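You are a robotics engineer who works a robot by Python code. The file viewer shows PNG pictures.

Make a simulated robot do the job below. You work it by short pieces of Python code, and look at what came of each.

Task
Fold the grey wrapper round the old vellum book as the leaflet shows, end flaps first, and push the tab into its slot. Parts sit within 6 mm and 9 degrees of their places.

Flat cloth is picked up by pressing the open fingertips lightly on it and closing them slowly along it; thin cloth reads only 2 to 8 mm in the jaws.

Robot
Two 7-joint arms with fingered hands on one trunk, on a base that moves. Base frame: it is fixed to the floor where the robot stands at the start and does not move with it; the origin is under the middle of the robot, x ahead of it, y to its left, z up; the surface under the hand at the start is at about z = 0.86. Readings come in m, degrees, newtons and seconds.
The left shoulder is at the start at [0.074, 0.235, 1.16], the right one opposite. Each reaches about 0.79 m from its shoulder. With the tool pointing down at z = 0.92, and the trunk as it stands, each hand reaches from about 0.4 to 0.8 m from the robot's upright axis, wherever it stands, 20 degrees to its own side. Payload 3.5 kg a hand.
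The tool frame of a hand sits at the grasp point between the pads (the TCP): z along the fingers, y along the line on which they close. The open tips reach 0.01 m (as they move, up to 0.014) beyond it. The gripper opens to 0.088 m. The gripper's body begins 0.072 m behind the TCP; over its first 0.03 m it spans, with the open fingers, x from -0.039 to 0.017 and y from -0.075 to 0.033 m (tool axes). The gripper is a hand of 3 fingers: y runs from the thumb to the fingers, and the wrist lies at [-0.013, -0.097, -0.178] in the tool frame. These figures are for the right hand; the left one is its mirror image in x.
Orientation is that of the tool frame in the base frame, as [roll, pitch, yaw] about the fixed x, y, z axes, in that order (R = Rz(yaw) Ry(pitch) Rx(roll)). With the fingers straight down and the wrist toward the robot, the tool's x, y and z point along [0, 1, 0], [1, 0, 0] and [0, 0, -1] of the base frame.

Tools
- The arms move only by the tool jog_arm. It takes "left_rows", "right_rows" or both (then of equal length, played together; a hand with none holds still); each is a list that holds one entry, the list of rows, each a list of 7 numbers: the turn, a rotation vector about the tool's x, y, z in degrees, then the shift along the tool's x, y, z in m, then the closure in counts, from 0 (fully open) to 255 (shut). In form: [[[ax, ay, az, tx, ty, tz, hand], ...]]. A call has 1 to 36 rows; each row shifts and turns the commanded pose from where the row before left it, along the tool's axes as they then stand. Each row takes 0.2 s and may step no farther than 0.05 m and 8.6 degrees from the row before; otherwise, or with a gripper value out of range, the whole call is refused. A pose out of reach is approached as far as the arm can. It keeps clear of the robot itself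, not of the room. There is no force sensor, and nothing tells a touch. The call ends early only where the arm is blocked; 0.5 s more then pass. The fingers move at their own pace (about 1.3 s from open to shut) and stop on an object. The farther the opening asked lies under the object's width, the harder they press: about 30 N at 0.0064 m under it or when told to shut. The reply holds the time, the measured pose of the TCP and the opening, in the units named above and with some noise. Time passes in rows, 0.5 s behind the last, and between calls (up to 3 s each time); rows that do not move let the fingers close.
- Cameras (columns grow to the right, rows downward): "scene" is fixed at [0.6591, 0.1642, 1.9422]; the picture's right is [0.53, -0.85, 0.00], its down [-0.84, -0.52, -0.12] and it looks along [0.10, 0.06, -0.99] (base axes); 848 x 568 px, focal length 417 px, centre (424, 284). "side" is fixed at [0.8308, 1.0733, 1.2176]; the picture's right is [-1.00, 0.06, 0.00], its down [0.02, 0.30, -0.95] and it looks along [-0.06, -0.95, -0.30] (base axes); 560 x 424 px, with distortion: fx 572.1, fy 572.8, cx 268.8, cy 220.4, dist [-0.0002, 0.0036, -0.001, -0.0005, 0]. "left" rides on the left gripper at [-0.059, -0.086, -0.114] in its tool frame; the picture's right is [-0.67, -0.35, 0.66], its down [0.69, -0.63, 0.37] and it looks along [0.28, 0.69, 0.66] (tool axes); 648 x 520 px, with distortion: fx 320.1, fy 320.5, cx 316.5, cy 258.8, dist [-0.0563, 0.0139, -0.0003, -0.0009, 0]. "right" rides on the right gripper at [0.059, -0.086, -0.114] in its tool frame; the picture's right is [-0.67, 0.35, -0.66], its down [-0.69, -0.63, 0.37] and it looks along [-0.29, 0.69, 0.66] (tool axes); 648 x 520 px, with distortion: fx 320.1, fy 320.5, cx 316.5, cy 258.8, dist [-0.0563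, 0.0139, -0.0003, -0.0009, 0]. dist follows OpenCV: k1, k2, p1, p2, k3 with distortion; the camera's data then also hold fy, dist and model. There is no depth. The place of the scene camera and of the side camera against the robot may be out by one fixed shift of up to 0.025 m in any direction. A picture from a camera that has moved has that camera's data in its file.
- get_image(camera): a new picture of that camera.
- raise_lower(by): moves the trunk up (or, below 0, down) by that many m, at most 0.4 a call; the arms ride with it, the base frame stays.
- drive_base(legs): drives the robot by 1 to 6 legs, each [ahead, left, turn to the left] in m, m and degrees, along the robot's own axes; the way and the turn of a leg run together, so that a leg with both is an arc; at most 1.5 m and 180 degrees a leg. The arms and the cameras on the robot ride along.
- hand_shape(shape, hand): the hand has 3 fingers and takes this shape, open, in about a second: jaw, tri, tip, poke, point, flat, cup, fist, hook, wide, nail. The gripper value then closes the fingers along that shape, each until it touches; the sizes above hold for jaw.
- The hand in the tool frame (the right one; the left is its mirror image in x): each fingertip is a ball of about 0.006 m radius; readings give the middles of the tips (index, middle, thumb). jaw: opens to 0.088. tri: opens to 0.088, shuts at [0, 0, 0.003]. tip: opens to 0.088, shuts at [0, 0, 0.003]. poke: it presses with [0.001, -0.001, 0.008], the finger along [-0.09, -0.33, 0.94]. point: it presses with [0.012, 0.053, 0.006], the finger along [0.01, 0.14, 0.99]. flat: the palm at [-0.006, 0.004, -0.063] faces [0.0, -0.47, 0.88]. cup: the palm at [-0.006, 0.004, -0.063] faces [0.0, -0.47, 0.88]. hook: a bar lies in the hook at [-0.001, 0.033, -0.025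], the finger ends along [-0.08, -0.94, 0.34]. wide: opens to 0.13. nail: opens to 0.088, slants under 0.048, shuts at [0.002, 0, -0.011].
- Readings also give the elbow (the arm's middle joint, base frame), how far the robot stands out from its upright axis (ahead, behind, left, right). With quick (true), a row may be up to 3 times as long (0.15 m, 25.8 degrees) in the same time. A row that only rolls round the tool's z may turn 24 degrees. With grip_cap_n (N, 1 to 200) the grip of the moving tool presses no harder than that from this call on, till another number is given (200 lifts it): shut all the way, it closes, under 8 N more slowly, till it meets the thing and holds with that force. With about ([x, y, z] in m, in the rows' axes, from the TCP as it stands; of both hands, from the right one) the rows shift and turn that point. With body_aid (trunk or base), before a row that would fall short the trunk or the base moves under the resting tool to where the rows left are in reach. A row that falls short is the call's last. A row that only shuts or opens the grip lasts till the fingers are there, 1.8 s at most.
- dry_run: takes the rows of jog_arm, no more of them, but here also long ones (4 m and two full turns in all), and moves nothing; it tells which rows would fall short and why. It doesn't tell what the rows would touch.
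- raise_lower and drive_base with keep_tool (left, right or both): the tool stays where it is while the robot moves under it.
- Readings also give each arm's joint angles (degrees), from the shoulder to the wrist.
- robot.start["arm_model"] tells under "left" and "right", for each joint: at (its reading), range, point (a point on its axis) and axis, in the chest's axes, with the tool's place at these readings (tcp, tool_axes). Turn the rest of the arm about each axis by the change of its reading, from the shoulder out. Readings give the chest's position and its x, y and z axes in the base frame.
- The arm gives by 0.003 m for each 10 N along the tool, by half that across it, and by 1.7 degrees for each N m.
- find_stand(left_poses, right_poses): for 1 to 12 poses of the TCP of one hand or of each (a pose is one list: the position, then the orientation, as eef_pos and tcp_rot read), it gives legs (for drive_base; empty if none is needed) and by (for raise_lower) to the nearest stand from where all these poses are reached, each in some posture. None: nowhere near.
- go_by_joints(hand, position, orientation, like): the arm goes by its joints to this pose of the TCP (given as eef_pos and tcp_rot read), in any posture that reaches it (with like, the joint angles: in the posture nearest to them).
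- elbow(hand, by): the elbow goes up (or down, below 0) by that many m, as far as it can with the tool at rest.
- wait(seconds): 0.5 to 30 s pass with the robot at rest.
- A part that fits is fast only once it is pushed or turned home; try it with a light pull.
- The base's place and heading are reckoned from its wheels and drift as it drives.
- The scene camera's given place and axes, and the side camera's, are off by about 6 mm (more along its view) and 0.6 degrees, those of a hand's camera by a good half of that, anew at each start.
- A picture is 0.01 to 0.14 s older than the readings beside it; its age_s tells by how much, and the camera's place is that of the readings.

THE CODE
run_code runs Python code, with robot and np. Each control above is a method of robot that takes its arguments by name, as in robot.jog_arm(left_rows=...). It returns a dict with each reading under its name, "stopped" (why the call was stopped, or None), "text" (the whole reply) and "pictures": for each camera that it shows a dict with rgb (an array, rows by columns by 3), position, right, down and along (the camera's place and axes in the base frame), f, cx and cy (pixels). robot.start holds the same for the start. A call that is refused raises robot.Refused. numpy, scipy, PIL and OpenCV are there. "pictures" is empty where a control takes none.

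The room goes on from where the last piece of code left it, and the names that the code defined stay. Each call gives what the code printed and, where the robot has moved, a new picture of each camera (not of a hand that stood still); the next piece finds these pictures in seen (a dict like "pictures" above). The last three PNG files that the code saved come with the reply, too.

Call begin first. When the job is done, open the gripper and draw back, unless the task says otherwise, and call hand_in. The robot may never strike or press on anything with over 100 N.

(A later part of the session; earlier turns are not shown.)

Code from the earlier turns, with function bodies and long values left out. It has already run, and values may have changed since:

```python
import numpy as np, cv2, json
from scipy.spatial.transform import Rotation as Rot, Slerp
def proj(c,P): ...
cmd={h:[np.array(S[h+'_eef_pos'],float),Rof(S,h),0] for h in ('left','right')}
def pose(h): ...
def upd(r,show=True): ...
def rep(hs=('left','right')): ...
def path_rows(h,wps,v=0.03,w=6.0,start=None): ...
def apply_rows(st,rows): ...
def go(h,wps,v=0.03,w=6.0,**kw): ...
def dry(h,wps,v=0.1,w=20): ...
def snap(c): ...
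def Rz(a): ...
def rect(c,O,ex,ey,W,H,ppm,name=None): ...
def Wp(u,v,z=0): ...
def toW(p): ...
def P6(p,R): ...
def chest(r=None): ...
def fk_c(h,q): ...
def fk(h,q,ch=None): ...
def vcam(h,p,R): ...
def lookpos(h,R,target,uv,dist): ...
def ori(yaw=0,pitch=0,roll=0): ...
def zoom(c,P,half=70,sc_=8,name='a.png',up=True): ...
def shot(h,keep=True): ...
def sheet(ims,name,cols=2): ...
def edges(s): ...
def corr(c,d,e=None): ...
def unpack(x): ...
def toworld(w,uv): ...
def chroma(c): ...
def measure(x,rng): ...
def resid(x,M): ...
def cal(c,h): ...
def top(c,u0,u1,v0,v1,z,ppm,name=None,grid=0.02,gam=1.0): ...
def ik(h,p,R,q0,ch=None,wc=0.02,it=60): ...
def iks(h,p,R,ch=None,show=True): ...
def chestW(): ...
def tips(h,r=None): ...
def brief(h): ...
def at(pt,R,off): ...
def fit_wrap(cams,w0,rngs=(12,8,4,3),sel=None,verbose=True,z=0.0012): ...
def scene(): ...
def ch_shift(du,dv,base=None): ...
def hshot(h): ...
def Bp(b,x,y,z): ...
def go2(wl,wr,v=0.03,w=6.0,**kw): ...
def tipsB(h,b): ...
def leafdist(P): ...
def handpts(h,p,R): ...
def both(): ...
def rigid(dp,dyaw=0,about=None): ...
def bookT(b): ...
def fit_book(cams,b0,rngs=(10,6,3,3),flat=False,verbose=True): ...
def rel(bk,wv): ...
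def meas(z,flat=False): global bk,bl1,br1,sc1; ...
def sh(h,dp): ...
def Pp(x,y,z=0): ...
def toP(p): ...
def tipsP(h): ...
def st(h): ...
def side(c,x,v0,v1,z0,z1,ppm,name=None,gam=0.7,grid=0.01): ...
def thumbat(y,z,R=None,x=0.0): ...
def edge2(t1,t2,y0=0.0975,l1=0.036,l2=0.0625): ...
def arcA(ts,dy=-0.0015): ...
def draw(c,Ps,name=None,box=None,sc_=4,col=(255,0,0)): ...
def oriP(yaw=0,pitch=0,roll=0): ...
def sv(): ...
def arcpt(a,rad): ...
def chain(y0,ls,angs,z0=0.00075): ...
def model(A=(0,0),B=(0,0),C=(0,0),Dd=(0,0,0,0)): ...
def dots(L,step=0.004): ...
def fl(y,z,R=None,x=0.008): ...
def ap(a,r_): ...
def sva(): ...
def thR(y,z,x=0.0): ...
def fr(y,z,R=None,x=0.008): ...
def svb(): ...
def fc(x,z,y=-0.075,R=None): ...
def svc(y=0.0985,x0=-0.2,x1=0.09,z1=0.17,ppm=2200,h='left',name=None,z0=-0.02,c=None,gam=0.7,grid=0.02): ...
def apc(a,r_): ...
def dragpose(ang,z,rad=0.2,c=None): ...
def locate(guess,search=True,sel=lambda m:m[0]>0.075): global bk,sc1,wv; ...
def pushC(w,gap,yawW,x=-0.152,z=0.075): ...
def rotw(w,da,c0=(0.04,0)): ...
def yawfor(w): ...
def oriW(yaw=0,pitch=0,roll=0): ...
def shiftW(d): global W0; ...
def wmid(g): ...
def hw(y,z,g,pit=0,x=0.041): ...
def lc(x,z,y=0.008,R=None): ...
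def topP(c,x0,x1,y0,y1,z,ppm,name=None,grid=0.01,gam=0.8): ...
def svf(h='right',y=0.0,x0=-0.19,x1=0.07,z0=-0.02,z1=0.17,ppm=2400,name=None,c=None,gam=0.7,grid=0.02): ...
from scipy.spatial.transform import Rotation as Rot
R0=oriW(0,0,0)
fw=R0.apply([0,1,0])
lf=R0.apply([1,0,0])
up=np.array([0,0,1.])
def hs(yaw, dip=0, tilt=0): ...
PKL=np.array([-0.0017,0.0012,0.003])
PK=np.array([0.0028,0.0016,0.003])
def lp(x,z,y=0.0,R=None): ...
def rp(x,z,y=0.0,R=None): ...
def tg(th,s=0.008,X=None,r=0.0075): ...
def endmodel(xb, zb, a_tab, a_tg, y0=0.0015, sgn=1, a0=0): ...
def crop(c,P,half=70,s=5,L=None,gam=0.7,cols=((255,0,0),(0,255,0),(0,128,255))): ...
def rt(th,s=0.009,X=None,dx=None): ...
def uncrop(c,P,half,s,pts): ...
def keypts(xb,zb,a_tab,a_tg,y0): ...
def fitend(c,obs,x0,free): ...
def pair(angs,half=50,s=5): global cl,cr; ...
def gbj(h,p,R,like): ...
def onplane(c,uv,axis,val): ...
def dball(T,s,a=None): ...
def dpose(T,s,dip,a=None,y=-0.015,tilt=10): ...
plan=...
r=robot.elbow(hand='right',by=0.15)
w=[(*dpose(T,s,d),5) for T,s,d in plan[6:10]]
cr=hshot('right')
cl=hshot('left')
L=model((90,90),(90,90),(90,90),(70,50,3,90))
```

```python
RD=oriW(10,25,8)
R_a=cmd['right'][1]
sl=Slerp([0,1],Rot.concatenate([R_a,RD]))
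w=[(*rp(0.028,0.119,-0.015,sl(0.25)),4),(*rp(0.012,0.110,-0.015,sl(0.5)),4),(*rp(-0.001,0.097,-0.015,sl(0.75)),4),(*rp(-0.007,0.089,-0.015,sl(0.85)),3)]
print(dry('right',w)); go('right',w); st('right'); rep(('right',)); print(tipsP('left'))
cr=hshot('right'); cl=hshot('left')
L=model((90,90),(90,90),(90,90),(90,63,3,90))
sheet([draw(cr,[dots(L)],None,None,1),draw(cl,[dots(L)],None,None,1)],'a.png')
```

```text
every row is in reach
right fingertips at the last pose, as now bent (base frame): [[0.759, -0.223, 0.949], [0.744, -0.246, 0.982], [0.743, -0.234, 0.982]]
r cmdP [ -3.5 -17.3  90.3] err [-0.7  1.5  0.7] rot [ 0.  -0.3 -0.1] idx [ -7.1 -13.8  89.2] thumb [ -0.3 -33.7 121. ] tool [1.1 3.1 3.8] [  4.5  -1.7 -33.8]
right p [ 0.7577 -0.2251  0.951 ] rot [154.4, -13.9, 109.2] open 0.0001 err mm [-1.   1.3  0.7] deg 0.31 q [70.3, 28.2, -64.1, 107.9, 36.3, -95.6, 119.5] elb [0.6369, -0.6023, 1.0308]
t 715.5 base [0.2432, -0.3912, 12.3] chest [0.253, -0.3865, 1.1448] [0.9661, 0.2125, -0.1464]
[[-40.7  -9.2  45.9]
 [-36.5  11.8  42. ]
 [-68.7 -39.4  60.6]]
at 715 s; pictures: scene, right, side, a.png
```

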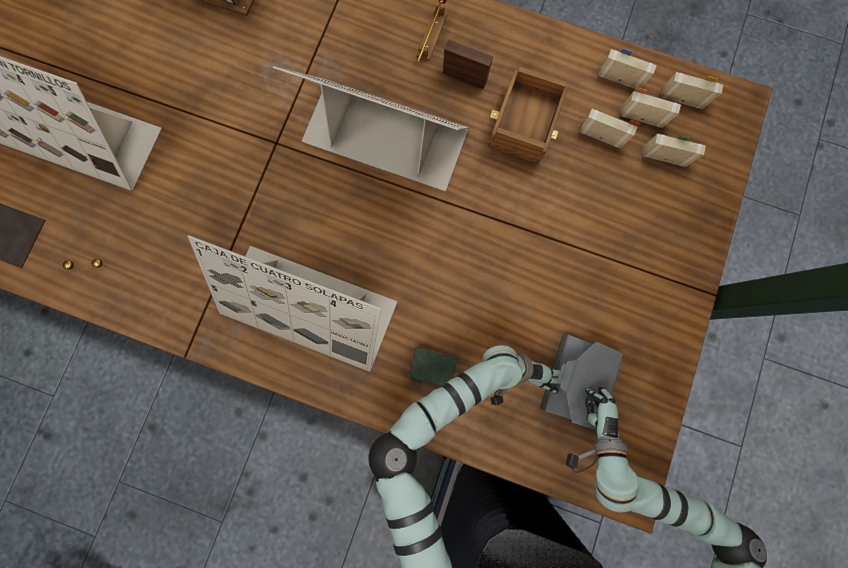

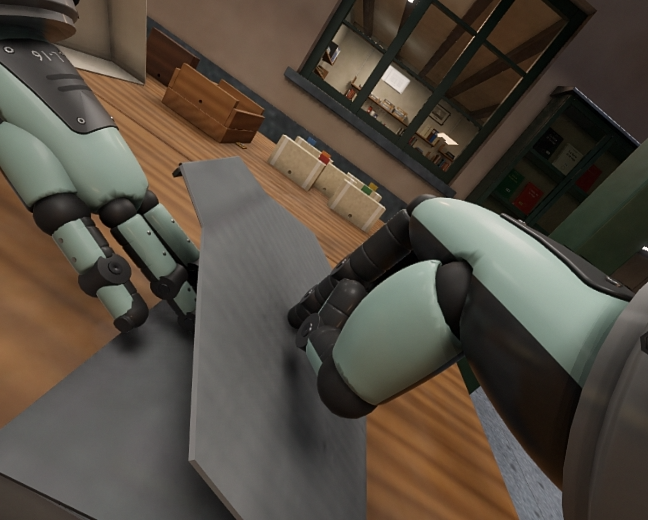

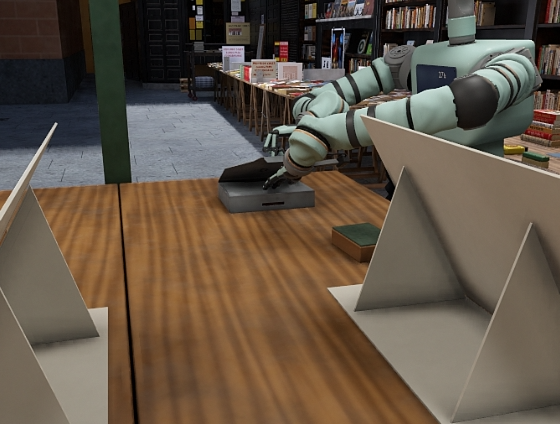

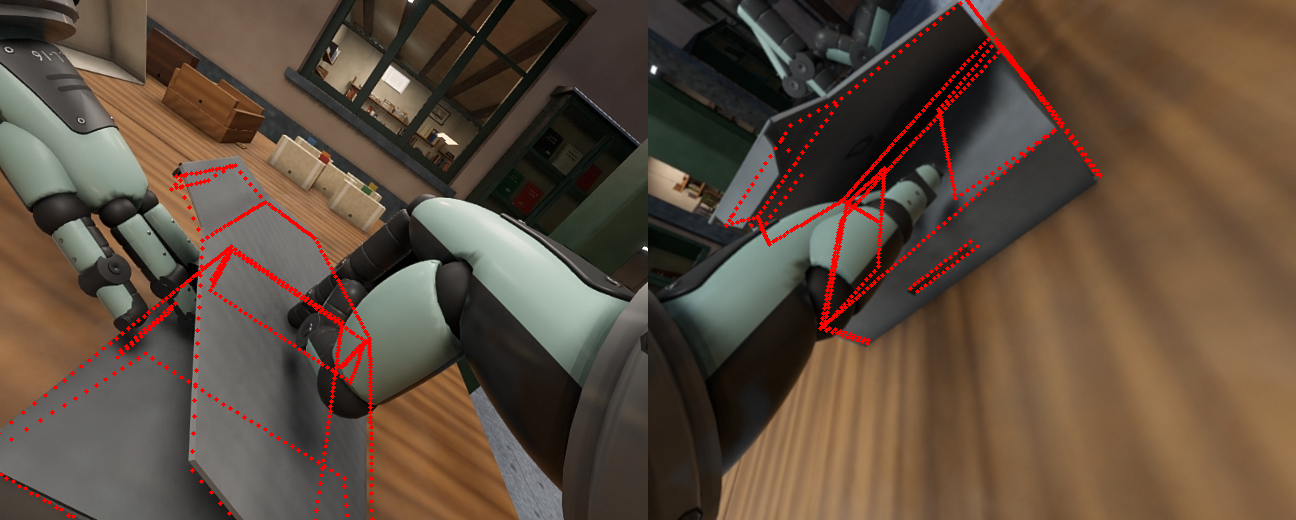

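```python
go('right',[(*rp(-0.011,0.082,-0.015,sl(0.92)),3)])
go('left',[(*lc(-0.037,0.045),2),(*lc(-0.045,0.050),2),(*lc(-0.075,0.053),4),(*lc(-0.13,0.055),6)])
cr0=hshot('right'); cl0=hshot('left')
go('right',[(*rp(-0.016,0.070,-0.015,RD),3),(*rp(-0.019,0.058,-0.015,RD),3),(*rp(-0.020,0.052,-0.015,RD),3)])
st('right'); rep(); print(tipsP('left'))
cr=hshot('right'); cl=hshot('left')
L=model((90,90),(90,90),(90,90),(90,87,3,90))
sheet([cr0['rgb'],cl0['rgb'],draw(cr,[dots(L)],None,None,1),draw(cl,[dots(L)],None,None,1)],'a.png')
```

```text
r cmdP [-16.5 -17.1  53.6] err [-1.   0.6  9. ] rot [ 0.4 -0.7 -0.2] idx [-19.8 -13.2  60.7] thumb [-14.5 -34.2  92.6] tool [1.5 3.9 4.3] [  4.5  -1.7 -33.8]
left p [ 0.7117 -0.0237  0.8943] rot [176.1, -0.1, 25.2] open 0.0002 err mm [-0.4 -1.9  0.4] deg 0.63 q [72.2, 70.2, -73.2, 82.0, 146.2, -62.6, -50.7] elb [0.4018, 0.1227, 1.1406]
right p [ 0.755  -0.2133  0.9226] rot [154.2, -8.3, 112.2] open 0.0001 err mm [-1.1  0.3  9. ] deg 0.87 q [70.3, 25.6, -68.1, 103.0, 32.6, -91.9, 114.9] elb [0.636, -0.5905, 1.0288]
t 721.1 base [0.2432, -0.3913, 12.3] chest [0.2505, -0.387, 1.1441] [0.9665, 0.2126, -0.1437]
[[-132.2  -12.3   60.6]
 [-127.6    7.7   57.9]
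 [-159.8  -42.3   76.2]]
at 721 s; pictures: scene, right, left, side, a.png
```

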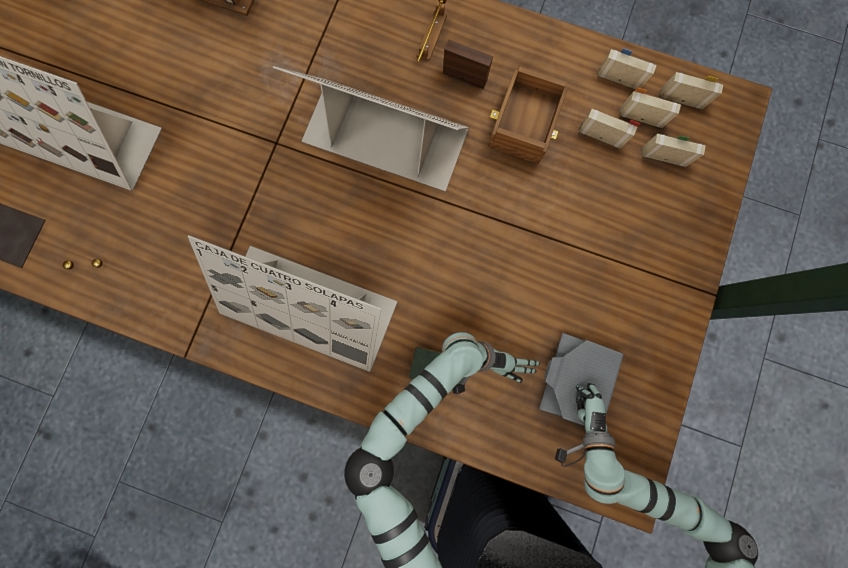

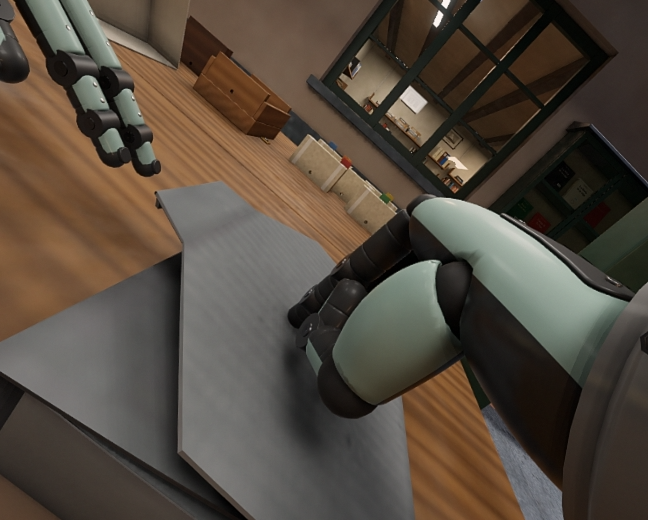

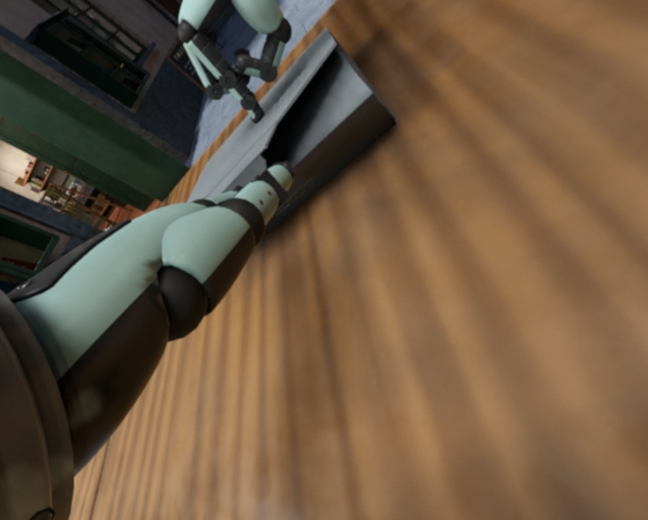

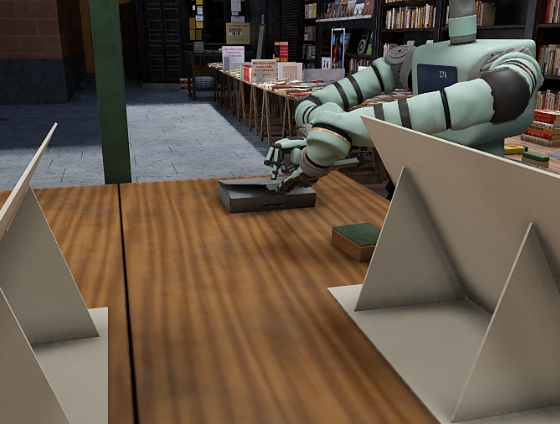

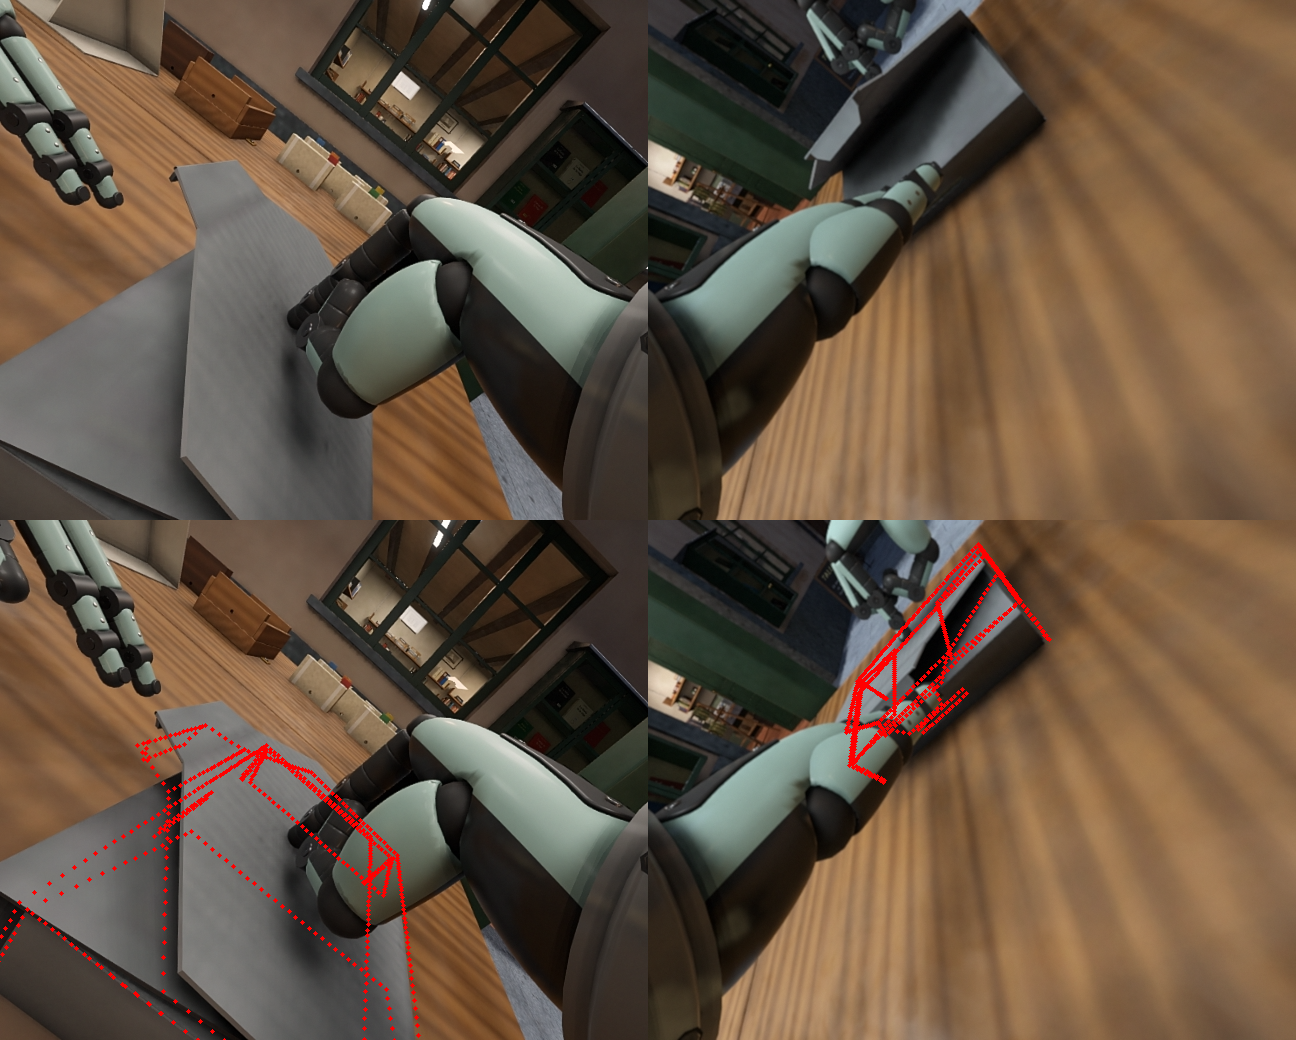

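```python
go('right',[(*rp(-0.020,0.062,-0.015,RD),3)]); st('right')
cr=hshot('right'); cl=hshot('left'); c=scene()
print(fit_wrap)
a=svf('right',y=-0.0985,x0=-0.12,x1=0.10,z0=-0.02,z1=0.09,ppm=4500,c=cr,grid=0.01)
b=topP(c,-0.12,0.12,-0.13,0.13,0.04,3500,None,grid=0.02)
sheet([np.array(a)],'a.png',cols=1); sheet([np.array(b)],'b.png',cols=1)
sheet([crop(cl,Pp(-0.02,-0.06,0.04),half=110,s=4)],'c.png',cols=1)
```

```text
r cmdP [-16.5 -17.1  63.6] err [-0.3  0.5  0.8] rot [ 0.1 -0.1 -0.1] idx [-18.4 -15.4  63.8] thumb [-14.5 -33.1  94.6] tool [0.9 1.7 1.6] [  4.5  -1.7 -33.8]
<function fit_wrap at 0x7efcfd16a3e0>
at 722 s; pictures: scene, side, a.png, b.png, c.png
```

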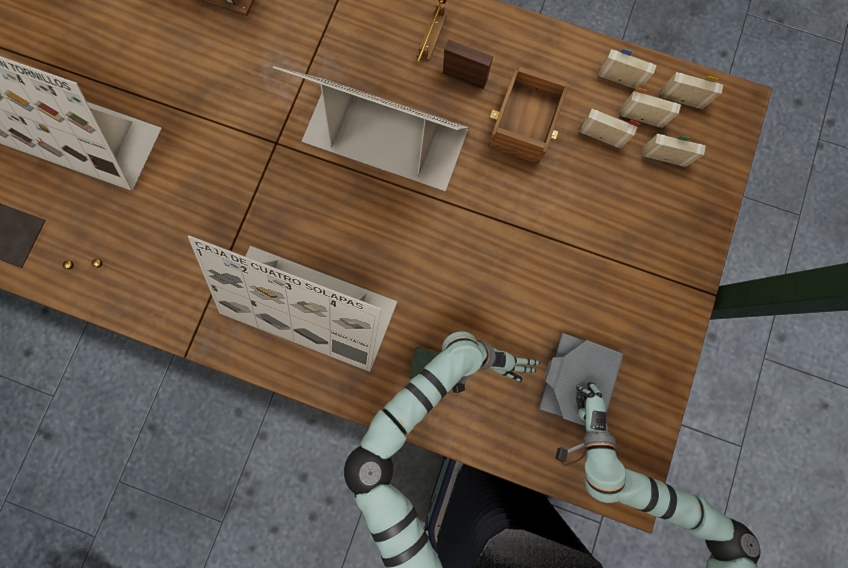

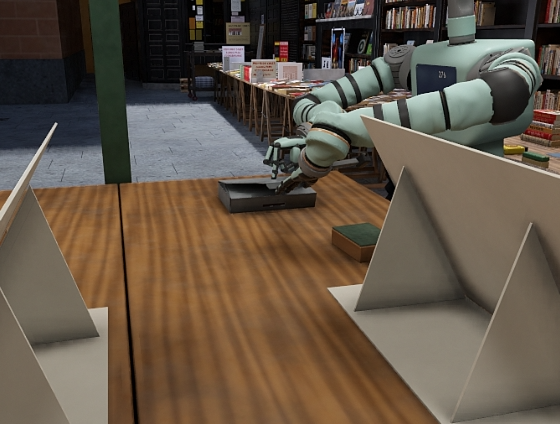

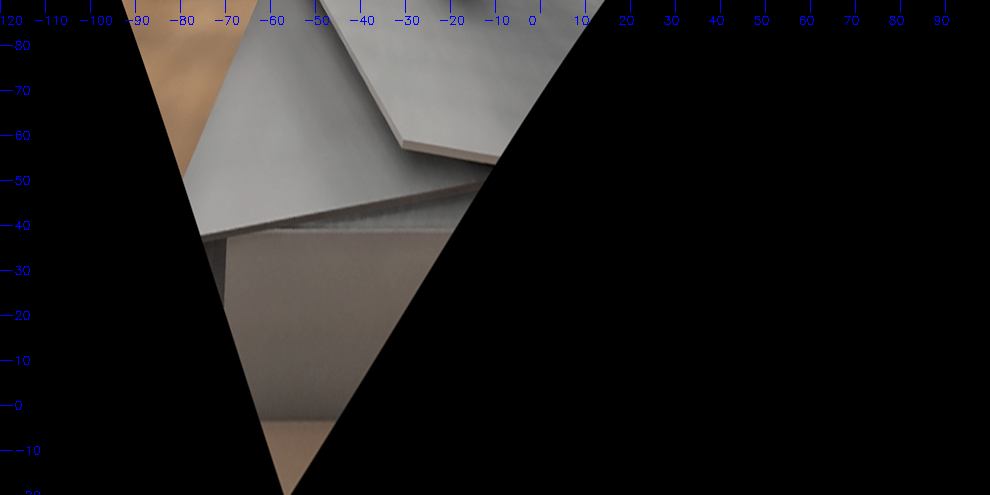

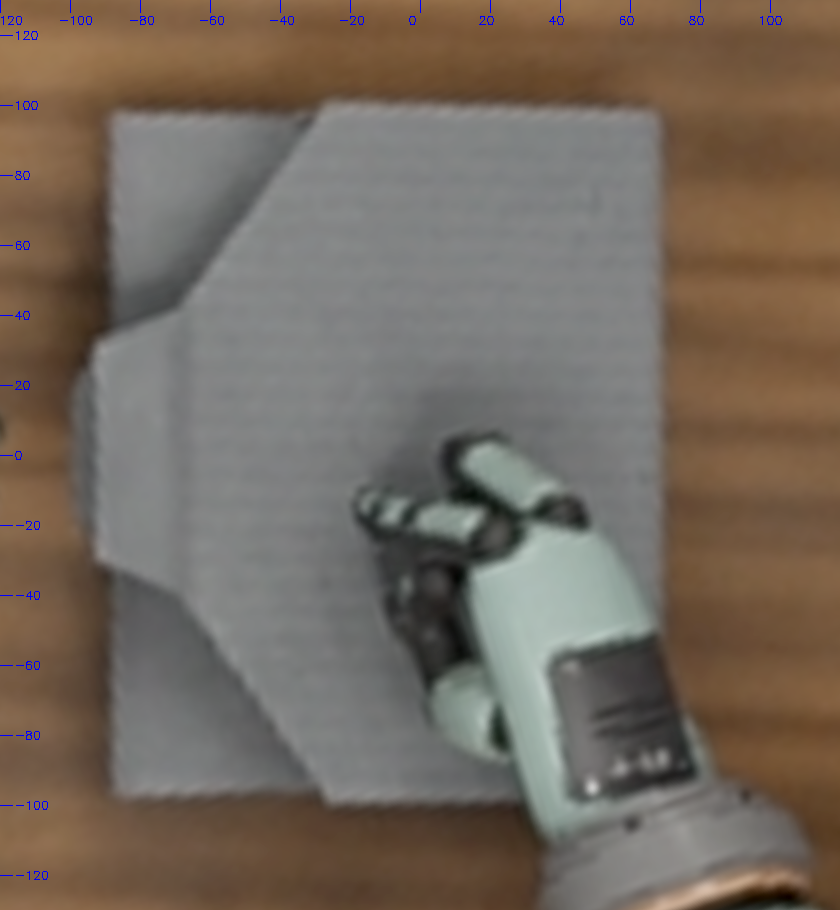

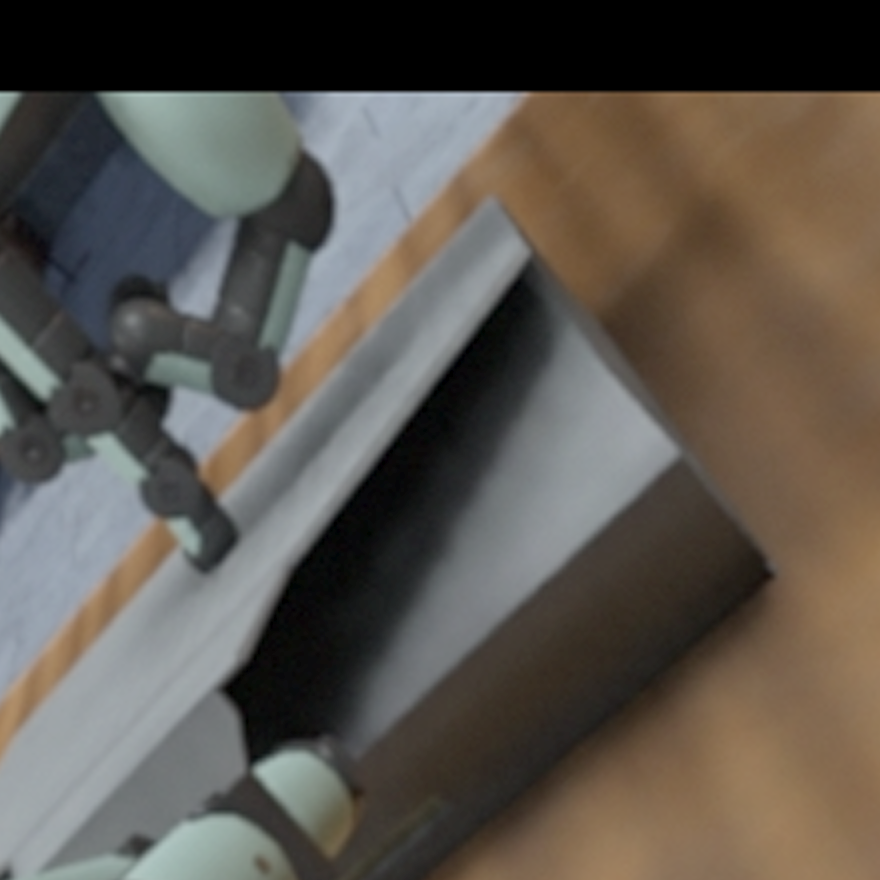

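```python
def hsL(yaw,dip=0,tilt=0):
    R0=oriW(0,0,0); fw=R0.apply([0,1,0]); lf=R0.apply([1,0,0])
    z=np.cos(np.radians(yaw))*fw-np.sin(np.radians(yaw))*lf
    x=-up; y=np.cross(z,x)
    R=Rot.from_matrix(np.c_[x,y,z])
    return Rot.from_rotvec(fw*np.radians(dip))*Rot.from_rotvec(lf*np.radians(tilt))*R
for a in ((60,20,12),(65,25,15),(70,25,12),(55,20,15)):
    R=hsL(*a); p=at(Pp(-0.082,0,0.02),R,PKL); fd=R.apply([0.09,-0.33,0.94])
    print(a,'finger',np.round([fd@fw,fd@lf,fd[2]],2),'wrist',np.round(toP(p+R.apply([0.013,-0.097,-0.178])),3),'cam',np.round(toP(p+R.apply([-0.059,-0.086,-0.114])),3),'low',np.round(min(toP(p+R.apply([0.024,y,z]))[2] for y,z in ((0.035,-0.03),(0.035,-0.06),(-0.046,-0.109),(0.0,-0.109))),3))
    iks('left',p,R)
RD2=oriW(40,20,3)
p=at(Pp(-0.02,-0.015,0.048),RD2,PK); print('right cam',np.round(toP(p+RD2.apply([0.059,-0.086,-0.114])),3)); iks('right',p,RD2)
```

```text
(60, 20, 12) finger [ 0.6  -0.71 -0.37] wrist [-0.081 -0.203  0.059] cam [-0.05  -0.125  0.109] low 0.006
   left [ 19.  16. -31. 108. 120.  70. -61.] margin 36 elbow [-0.5322  0.1225 -0.0036] wrist [-0.3155 -0.0553  0.0592]
   left [  75.   44. -102.  110.   26. -112. -123.] margin 34 elbow [-0.3396  0.1859  0.2136] wrist [-0.3155 -0.0553  0.0593]
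   left [ 11.  -5. -14. 108. -30. -50. 128.] margin 18 elbow [-0.5813  0.0223 -0.0176] wrist [-0.3155 -0.0553  0.0592]
(65, 25, 15) finger [ 0.55 -0.7  -0.45] wrist [-0.081 -0.198  0.078] cam [-0.048 -0.117  0.119] low 0.009
   left [ 21.  16. -29. 110. 125.  76. -72.] margin 34 elbow [-0.5243  0.1202 -0.0017] wrist [-0.3108 -0.0547  0.0783]
   left [ 13.  -3. -15. 110. -21. -60. 125.] margin 20 elbow [-0.5679  0.0317 -0.0167] wrist [-0.3109 -0.0546  0.0783]
(70, 25, 12) finger [ 0.49 -0.75 -0.45] wrist [-0.1   -0.197  0.077] cam [-0.059 -0.12   0.118] low 0.01
   left [ 22.  23. -32. 111. 132.  72. -69.] margin 32 elbow [-0.5157  0.1533  0.0103] wrist [-0.3101 -0.0358  0.0776]
   left [ 13.  -0. -14. 111. -13. -57. 118.] margin 23 elbow [-0.5676  0.0488 -0.0179] wrist [-0.3102 -0.0358  0.0776]
(55, 20, 15) finger [ 0.66 -0.65 -0.37] wrist [-0.062 -0.201  0.061] cam [-0.039 -0.121  0.11 ] low 0.006
   left [  75.   41. -100.  108.   34. -120. -119.] margin 36 elbow [-0.336   0.173   0.2057] wrist [-0.3141 -0.0746  0.0615]
   left [ 20.  12. -31. 107. 113.  76. -62.] margin 35 elbow [-0.531   0.1008 -0.0071] wrist [-0.3141 -0.0746  0.0615]
   left [ 12.  -8. -15. 106. -37. -55. 136.] margin 15 elbow [-0.5781  0.0091 -0.0152] wrist [-0.3141 -0.0745  0.0615]
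right cam [ 0.085 -0.129  0.072]
   right [ 64.  39. -69.  89.  17.   3.  51.] margin 55 elbow [-0.3545 -0.5359  0.1668] wrist [-0.2    -0.3014  0.1065]
   right [ 68.  41. -75.  89.  67.   6.   3.] margin 55 elbow [-0.3463 -0.5358  0.1848] wrist [-0.2    -0.3013  0.1065]
   right [  65.   40.  -71.   89. -139.   -3. -148.] margin 24 elbow [-0.3524 -0.5361  0.1713] wrist [-0.2    -0.3013  0.1066]
at 722 s; pictures: none, as the robot has not moved
```

```python
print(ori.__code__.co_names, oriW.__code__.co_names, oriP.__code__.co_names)
import dis; dis.dis(ori); dis.dis(oriW)
print(np.round(R0.as_matrix(),4)); print(np.round(oriW(0,0,0).as_matrix(),4))
```

```text
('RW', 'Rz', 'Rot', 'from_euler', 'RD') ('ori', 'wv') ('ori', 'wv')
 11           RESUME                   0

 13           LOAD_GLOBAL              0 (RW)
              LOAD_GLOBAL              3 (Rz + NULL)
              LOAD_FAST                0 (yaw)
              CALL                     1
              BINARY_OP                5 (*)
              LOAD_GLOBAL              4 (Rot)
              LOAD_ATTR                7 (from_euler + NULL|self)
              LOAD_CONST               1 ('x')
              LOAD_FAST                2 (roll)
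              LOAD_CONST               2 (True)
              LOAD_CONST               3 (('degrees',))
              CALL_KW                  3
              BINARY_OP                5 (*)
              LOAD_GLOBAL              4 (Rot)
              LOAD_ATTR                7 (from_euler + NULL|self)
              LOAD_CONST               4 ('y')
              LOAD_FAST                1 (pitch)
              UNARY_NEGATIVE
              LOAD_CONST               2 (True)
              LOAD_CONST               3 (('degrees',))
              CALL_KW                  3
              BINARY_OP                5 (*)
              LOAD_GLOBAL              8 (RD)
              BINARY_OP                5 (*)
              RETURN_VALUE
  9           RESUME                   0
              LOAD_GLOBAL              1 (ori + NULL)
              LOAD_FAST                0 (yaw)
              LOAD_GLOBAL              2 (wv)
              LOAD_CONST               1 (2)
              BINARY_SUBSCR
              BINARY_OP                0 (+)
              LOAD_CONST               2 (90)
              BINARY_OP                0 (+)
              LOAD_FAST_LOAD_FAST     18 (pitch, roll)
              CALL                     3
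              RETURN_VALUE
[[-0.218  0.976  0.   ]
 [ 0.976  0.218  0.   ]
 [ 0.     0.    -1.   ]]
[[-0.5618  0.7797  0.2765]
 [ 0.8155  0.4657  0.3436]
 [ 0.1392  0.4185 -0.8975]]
at 722 s; pictures: none, as the robot has not moved
```

```python
RHOLD=RD
RD=Rot.from_matrix(np.array([[0,1,0],[1,0,0],[0,0,-1.]]))
print(np.round(oriW(0,0,0).as_matrix(),4), np.degrees((oriW(10,25,8).inv()*RHOLD).magnitude()))
for a_ in ((60,20,12),(65,25,15),(70,25,12),(55,20,15),(75,20,10)):
    R=hsL(*a_); p=at(Pp(-0.082,0,0.02),R,PKL); fd=R.apply([0.09,-0.33,0.94])
    print(a_,'finger',np.round([fd@fw,fd@lf,fd[2]],2),'wrist',np.round(toP(p+R.apply([0.013,-0.097,-0.178])),3),'cam',np.round(toP(p+R.apply([-0.059,-0.086,-0.114])),3),'low',np.round(min(toP(p+R.apply([0.024,y,z]))[2] for y,z in ((0.035,-0.03),(0.035,-0.06),(-0.046,-0.109),(0.0,-0.109))),3))
    iks('left',p,R)
RHOLD2=oriW(40,20,3)
p=at(Pp(-0.02,-0.015,0.048),RHOLD2,PK); print('right cam',np.round(toP(p+RHOLD2.apply([0.059,-0.086,-0.114])),3)); iks('right',p,RHOLD2)
```

```text
[[-0.2127  0.9771  0.    ]
 [ 0.9771  0.2127  0.    ]
 [ 0.      0.     -1.    ]] 9.607697109413778e-15
(60, 20, 12) finger [ 0.16 -0.88 -0.45] wrist [-0.176 -0.175  0.078] cam [-0.108 -0.119  0.119] low 0.009
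   left [ 17.  19. -14. 109.  25. -46.  96.] margin 35 elbow [-0.5425  0.1454 -0.0005] wrist [-0.2873  0.0392  0.0778]
   left [ 61.  61. -83. 111. 143.  55. -13.] margin 21 elbow [-0.4045  0.2693  0.2037] wrist [-0.2873  0.0392  0.0777]
(65, 25, 15) finger [ 0.07 -0.85 -0.52] wrist [-0.181 -0.164  0.098] cam [-0.107 -0.109  0.13 ] low 0.012
   left [ 20.  24. -15. 110.  33. -55.  98.] margin 34 elbow [-0.5219  0.167   0.0132] wrist [-0.2761  0.0445  0.0978]
   left [  77.   62. -101.  111.  150.   52.   -6.] margin 14 elbow [-0.3767  0.2568  0.2632] wrist [-0.2761  0.0445  0.0978]
(70, 25, 12) finger [-0.01 -0.86 -0.5 ] wrist [-0.198 -0.154  0.094] cam [-0.12  -0.107  0.128] low 0.011
   left [ 23.  31. -19. 107.  40. -47.  94.] margin 37 elbow [-0.5111  0.1992  0.0326] wrist [-0.2663  0.0617  0.0938]
   left [  80.   63. -105.  109.  143.   44.    5.] margin 21 elbow [-0.3762  0.2575  0.2732] wrist [-0.2663  0.0617  0.0938]
   left [  22.   31.  -18.  107. -164.   47. -111.] margin 0 elbow [-0.5122  0.1962  0.0305] wrist [-0.2663  0.0617  0.0939]
(55, 20, 15) finger [ 0.23 -0.85 -0.48] wrist [-0.157 -0.182  0.083] cam [-0.094 -0.119  0.121] low 0.01
   left [ 16.  13. -13. 111.  17. -52. 101.] margin 33 elbow [-0.5487  0.1176 -0.0089] wrist [-0.2943  0.0206  0.0831]
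   left [ 57.  58. -77. 113. 146.  64. -24.] margin 18 elbow [-0.408   0.2641  0.1847] wrist [-0.2943  0.0206  0.0831]
(75, 20, 10) finger [-0.09 -0.91 -0.41] wrist [-0.219 -0.142  0.081] cam [-0.141 -0.103  0.123] low 0.006
   left [ 25.  39. -24. 103.  51. -34.  88.] margin 41 elbow [-0.5008  0.2282  0.056 ] wrist [-0.2545  0.0824  0.0808]
   left [  82.   63. -110.  104.  -36.  -38. -131.] margin 37 elbow [-0.3735  0.2548  0.2775] wrist [-0.2545  0.0824  0.0808]
   left [ 73.  64. -98. 104. 129.  33.  21.] margin 35 elbow [-0.3892  0.2685  0.2533] wrist [-0.2545  0.0824  0.0808]
   left [  25.   38.  -24.  103. -146.   34. -110.] margin 18 elbow [-0.5015  0.2268  0.0546] wrist [-0.2545  0.0823  0.0808]
right cam [ 0.019 -0.142  0.131]
   right [ 65.  31. -58.  98.  46. -59.  60.] margin 46 elbow [-0.3443 -0.4962  0.156 ] wrist [-0.2325 -0.233   0.1832]
   right [ 126.   20. -139.   98.  158.   35.  -24.] margin 6 elbow [-0.3272 -0.3611  0.4222] wrist [-0.2325 -0.2329  0.1832]
   right [  84.   38.  -83.   99. -164.   45. -120.] margin 0 elbow [-0.3141 -0.4995  0.2527] wrist [-0.2325 -0.2329  0.1832]
at 722 s; pictures: none, as the robot has not moved
```

```python
go('left',[(*lc(-0.13,0.11),6)])
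upd(robot.hand_shape(shape='poke',hand='left'),False); cmd['left'][2]=0
w=[(*rp(-0.020,0.063,-0.012,RHOLD2),10)]
print(dry('right',w)); go('right',w); st('right')
LH=hsL(60,20,12)
w=[(*lp(-0.16,0.08,0,LH),18)]
print(dry('left',w)); go('left',w); rep(); st('left')
```

```text
every row is in reach
right fingertips at the last pose, as now bent (base frame): [[0.762, -0.209, 0.924], [0.757, -0.23, 0.961], [0.749, -0.221, 0.957]]
r cmdP [-16.1 -12.1  65.1] err [-1.6  1.3 -0.4] rot [-0.1  0.2 -0.1] idx [-20.  -11.3  63.6] thumb [-11.3 -25.5  96.1] tool [0.4 2.9 2.2] [  4.5  -1.7 -33.8]
every row is in reach
left fingertips at the last pose, as now bent (base frame): [[0.743, -0.071, 0.939], [0.711, -0.043, 0.946], [0.718, -0.05, 0.956]]
left p [ 0.7394 -0.0672  0.9378] rot [179.5, 66.6, 134.1] open 0.0002 err mm [ 0.3  1.  -1.8] deg 0.29 q [59.8, 77.9, -76.6, 118.0, 151.6, 42.4, -10.3] elb [0.3449, 0.1418, 1.1226]
right p [ 0.7594 -0.2124  0.9245] rot [160.3, -3.0, 142.1] open 0.0001 err mm [-1.8  0.5 -0.6] deg 0.34 q [82.2, 38.2, -77.3, 100.2, 44.7, -49.9, 78.5] elb [0.6567, -0.63, 1.1057]
t 731.2 base [0.2432, -0.3912, 12.3] chest [0.2534, -0.387, 1.1449] [0.966, 0.2125, -0.1473]
l cmdP [-162.3   -2.8   79.6] err [ 0.5  0.9 -1.8] rot [0.2 0.  0.2] idx [-160.4   -0.7   78.2] thumb [-186.6  -20.9   96. ] tool [-1.7 -0.1  2.8] [ -4.9  -3.1 -34.5]
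at 731 s; pictures: scene, right, left, side
```

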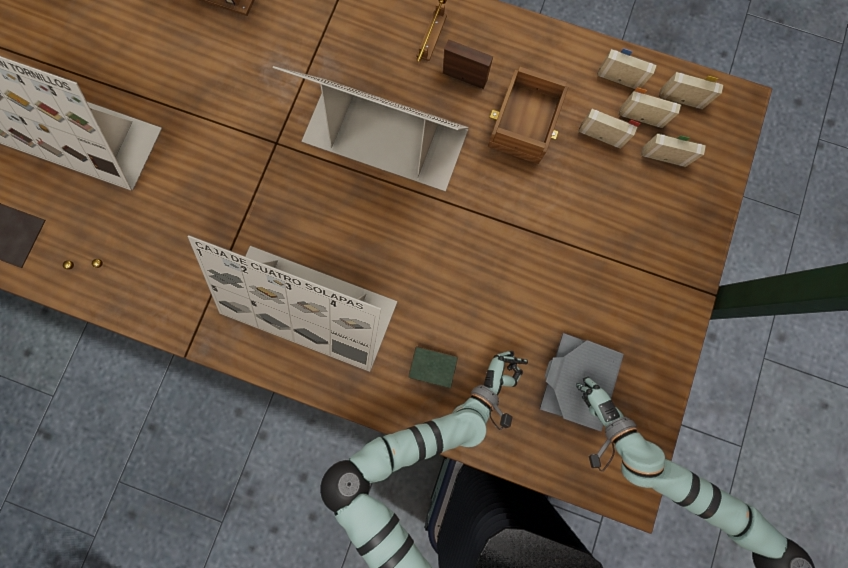

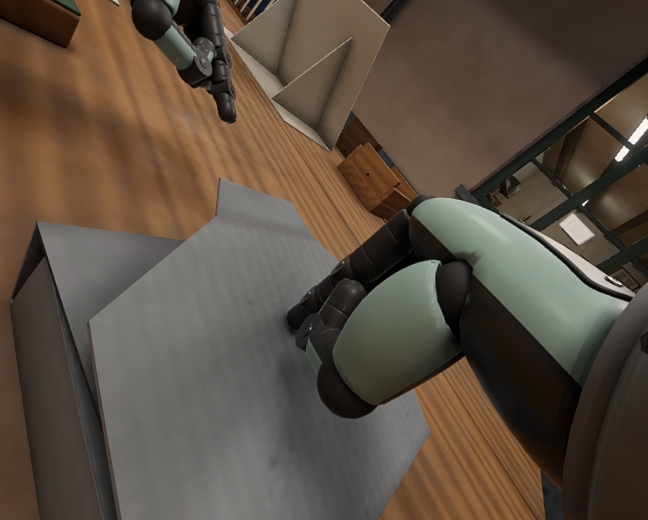

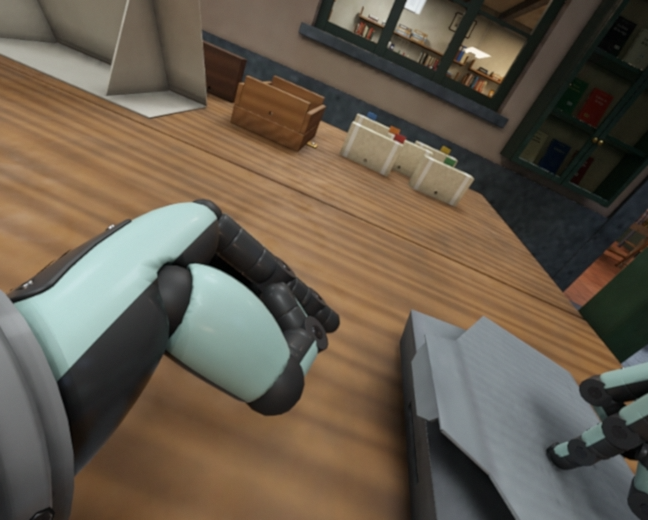

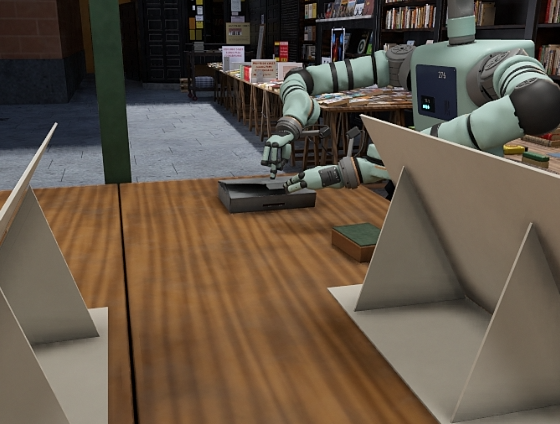

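```python
w=[(*lp(-0.125,0.035,-0.058,LH),8),(*lp(-0.102,0.027,-0.058,LH),5)]
print(dry('left',w)); go('left',w); st('left'); rep(('left',))
cl0=hshot('left'); cr0=hshot('right')
go('left',[(*lp(-0.092,0.028,-0.058,LH),4),(*lp(-0.084,0.029,-0.058,LH),4)]); st('left'); st('right')
cl=hshot('left'); cr=hshot('right'); c=scene()
a=svf('left',y=-0.0985,x0=-0.12,x1=0.06,z0=-0.01,z1=0.08,ppm=4500,c=cr0,grid=0.01)
b=svf('left',y=-0.0985,x0=-0.12,x1=0.06,z0=-0.01,z1=0.08,ppm=4500,c=cr,grid=0.01)
sheet([np.array(a),np.array(b)],'a.png',cols=1)
topP(c,-0.12,0.12,-0.13,0.13,0.04,3500,'b.png',grid=0.02);
```

```text
every row is in reach
left fingertips at the last pose, as now bent (base frame): [[0.699, -0.141, 0.886], [0.667, -0.113, 0.893], [0.674, -0.12, 0.903]]
l cmdP [-104.3  -60.8   26.6] err [ 2.1 -0.8 -0.4] rot [ 0.2 -0.   0.3] idx [-100.7  -57.1   26.6] thumb [-126.9  -77.3   44.4] tool [-1.7 -0.1  2.8] [ -4.9  -3.1 -34.5]
left p [ 0.697  -0.1375  0.8862] rot [179.4, 66.6, 134.1] open 0.0002 err mm [ 2.2 -0.3 -0.4] deg 0.36 q [52.0, 68.0, -78.6, 124.3, 138.2, 60.6, -18.4] elb [0.3593, 0.1299, 1.0633]
t 734.3 base [0.2432, -0.3912, 12.3] chest [0.2532, -0.387, 1.145] [0.966, 0.2125, -0.1472]
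l cmdP [-86.3 -60.8  28.6] err [ 2.4 -1.7  0.1] rot [ 0.3 -0.1  0.4] idx [-81.8 -56.8  29.1] thumb [-108.   -77.1   46.9] tool [-1.7 -0.1  2.8] [ -4.9  -3.1 -34.5]
r cmdP [-16.1 -12.1  65.1] err [-1.7  1.  -0.6] rot [-0.2  0.2 -0.1] idx [-19.7 -11.4  63.4] thumb [-11.  -25.5  95.9] tool [0.4 2.9 2.2] [  4.5  -1.7 -33.8]
at 736 s; pictures: scene, left, side, a.png, b.png
```

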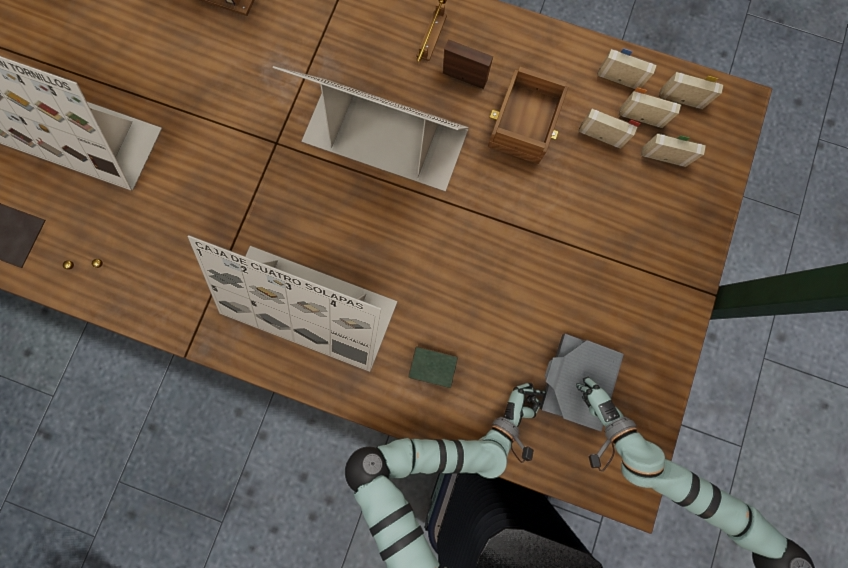

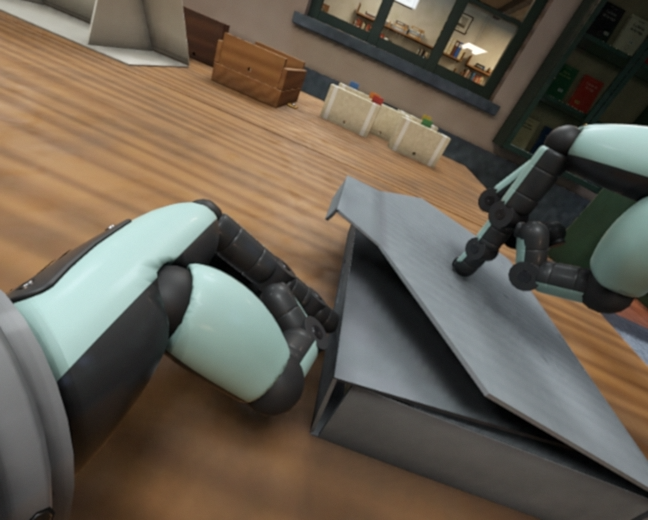

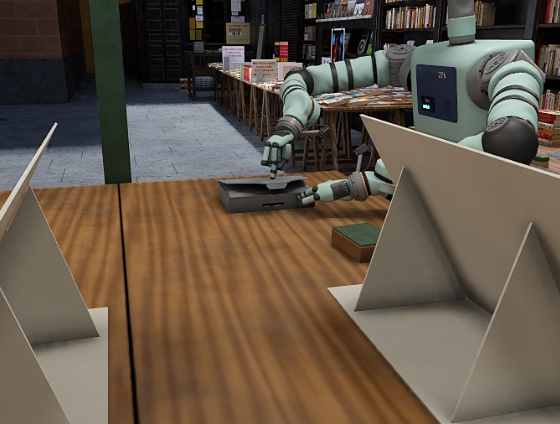

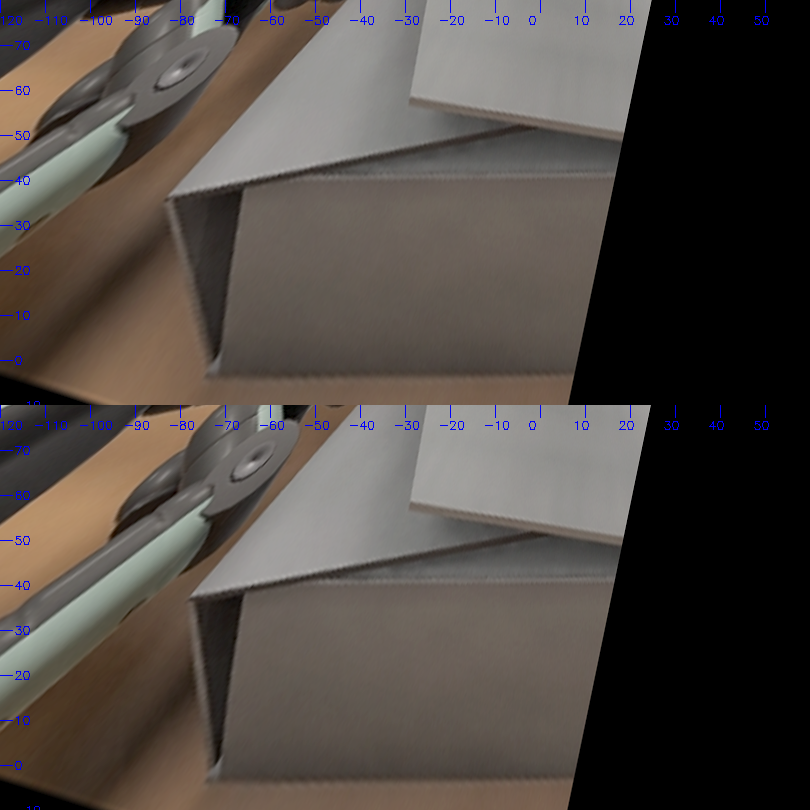

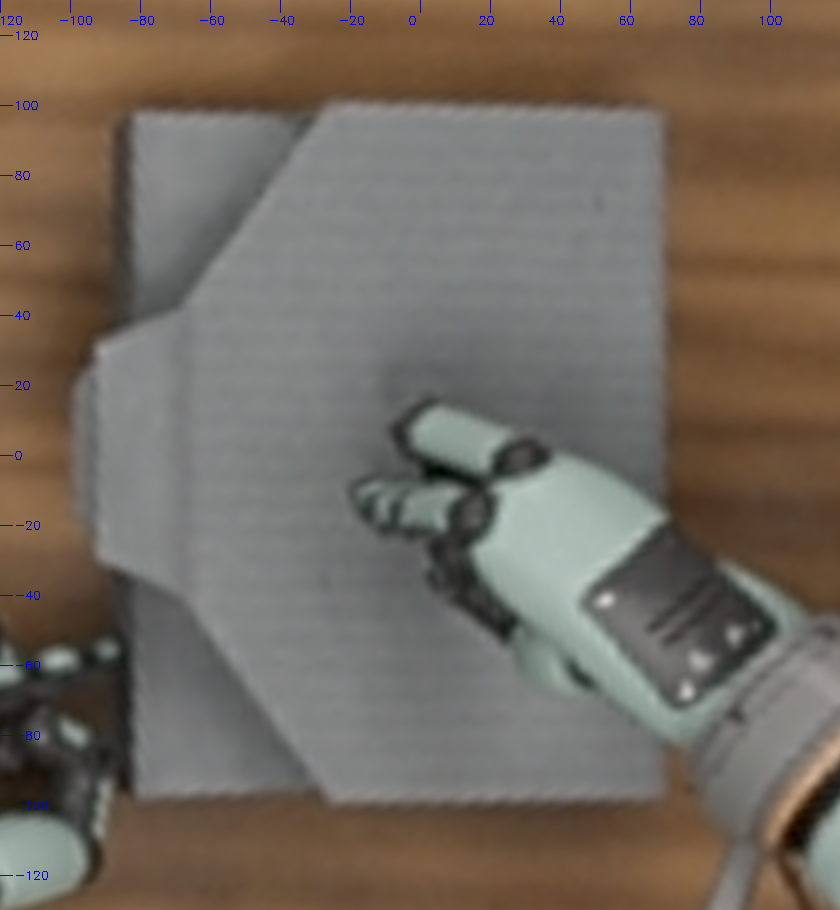

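```python
go('left',[(*lp(-0.0805,0.029,-0.058,LH),3)]); st('left')
for z in (0.058,0.053,0.049):
    go('right',[(*rp(-0.0205,z,-0.012,RHOLD2),2)]); st('right')
    e=tipsP('right')[0][2]-z*1000
    if e>3.5: print('lag',e); break
st('left')
cl=hshot('left'); cr=hshot('right'); c=scene()
a=svf('left',y=-0.0985,x0=-0.11,x1=0.085,z0=-0.01,z1=0.07,ppm=5000,c=cl,grid=0.01)
b=svf('left',y=-0.0985,x0=-0.11,x1=0.085,z0=-0.01,z1=0.07,ppm=5000,c=cr,grid=0.01)
sheet([np.array(a),np.array(b)],'a.png',cols=1)
topP(c,-0.12,0.12,-0.13,0.13,0.04,3500,'b.png',grid=0.02);
```

```text
l cmdP [-82.8 -60.8  28.6] err [ 1.8 -1.1 -1. ] rot [ 0.1 -0.   0.2] idx [-78.9 -57.4  28.1] thumb [-105.1  -77.6   45.7] tool [-1.7 -0.1  2.8] [ -4.9  -3.1 -34.5]
r cmdP [-16.6 -12.1  60.1] err [-1.   2.2  1.2] rot [-0.2  0.2 -0.1] idx [-21.4 -10.7  60.2] thumb [-12.7 -24.9  92.7] tool [0.4 2.9 2.2] [  4.5  -1.7 -33.8]
r cmdP [-16.6 -12.1  55.1] err [-1.4  2.9  0.4] rot [-0.1  0.1 -0.1] idx [-22.1 -11.1  54.4] thumb [-13.3 -25.3  86.9] tool [0.4 2.9 2.2] [  4.5  -1.7 -33.8]
r cmdP [-16.6 -12.1  51.1] err [-1.7  0.6 -0.3] rot [-0.2  0.2 -0.1] idx [-19.8 -11.4  49.7] thumb [-11.1 -25.5  82.2] tool [0.4 2.9 2.2] [  4.5  -1.7 -33.8]
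l cmdP [-82.8 -60.8  28.6] err [ 1.8 -1.6 -1. ] rot [ 0.1 -0.   0.2] idx [-77.5 -57.9  28.4] thumb [-104.6  -77.6   45.7] tool [-2.2 -1.   3.1] [ -4.9  -3.1 -34.5]
at 740 s; pictures: scene, right, side, a.png, b.png
```

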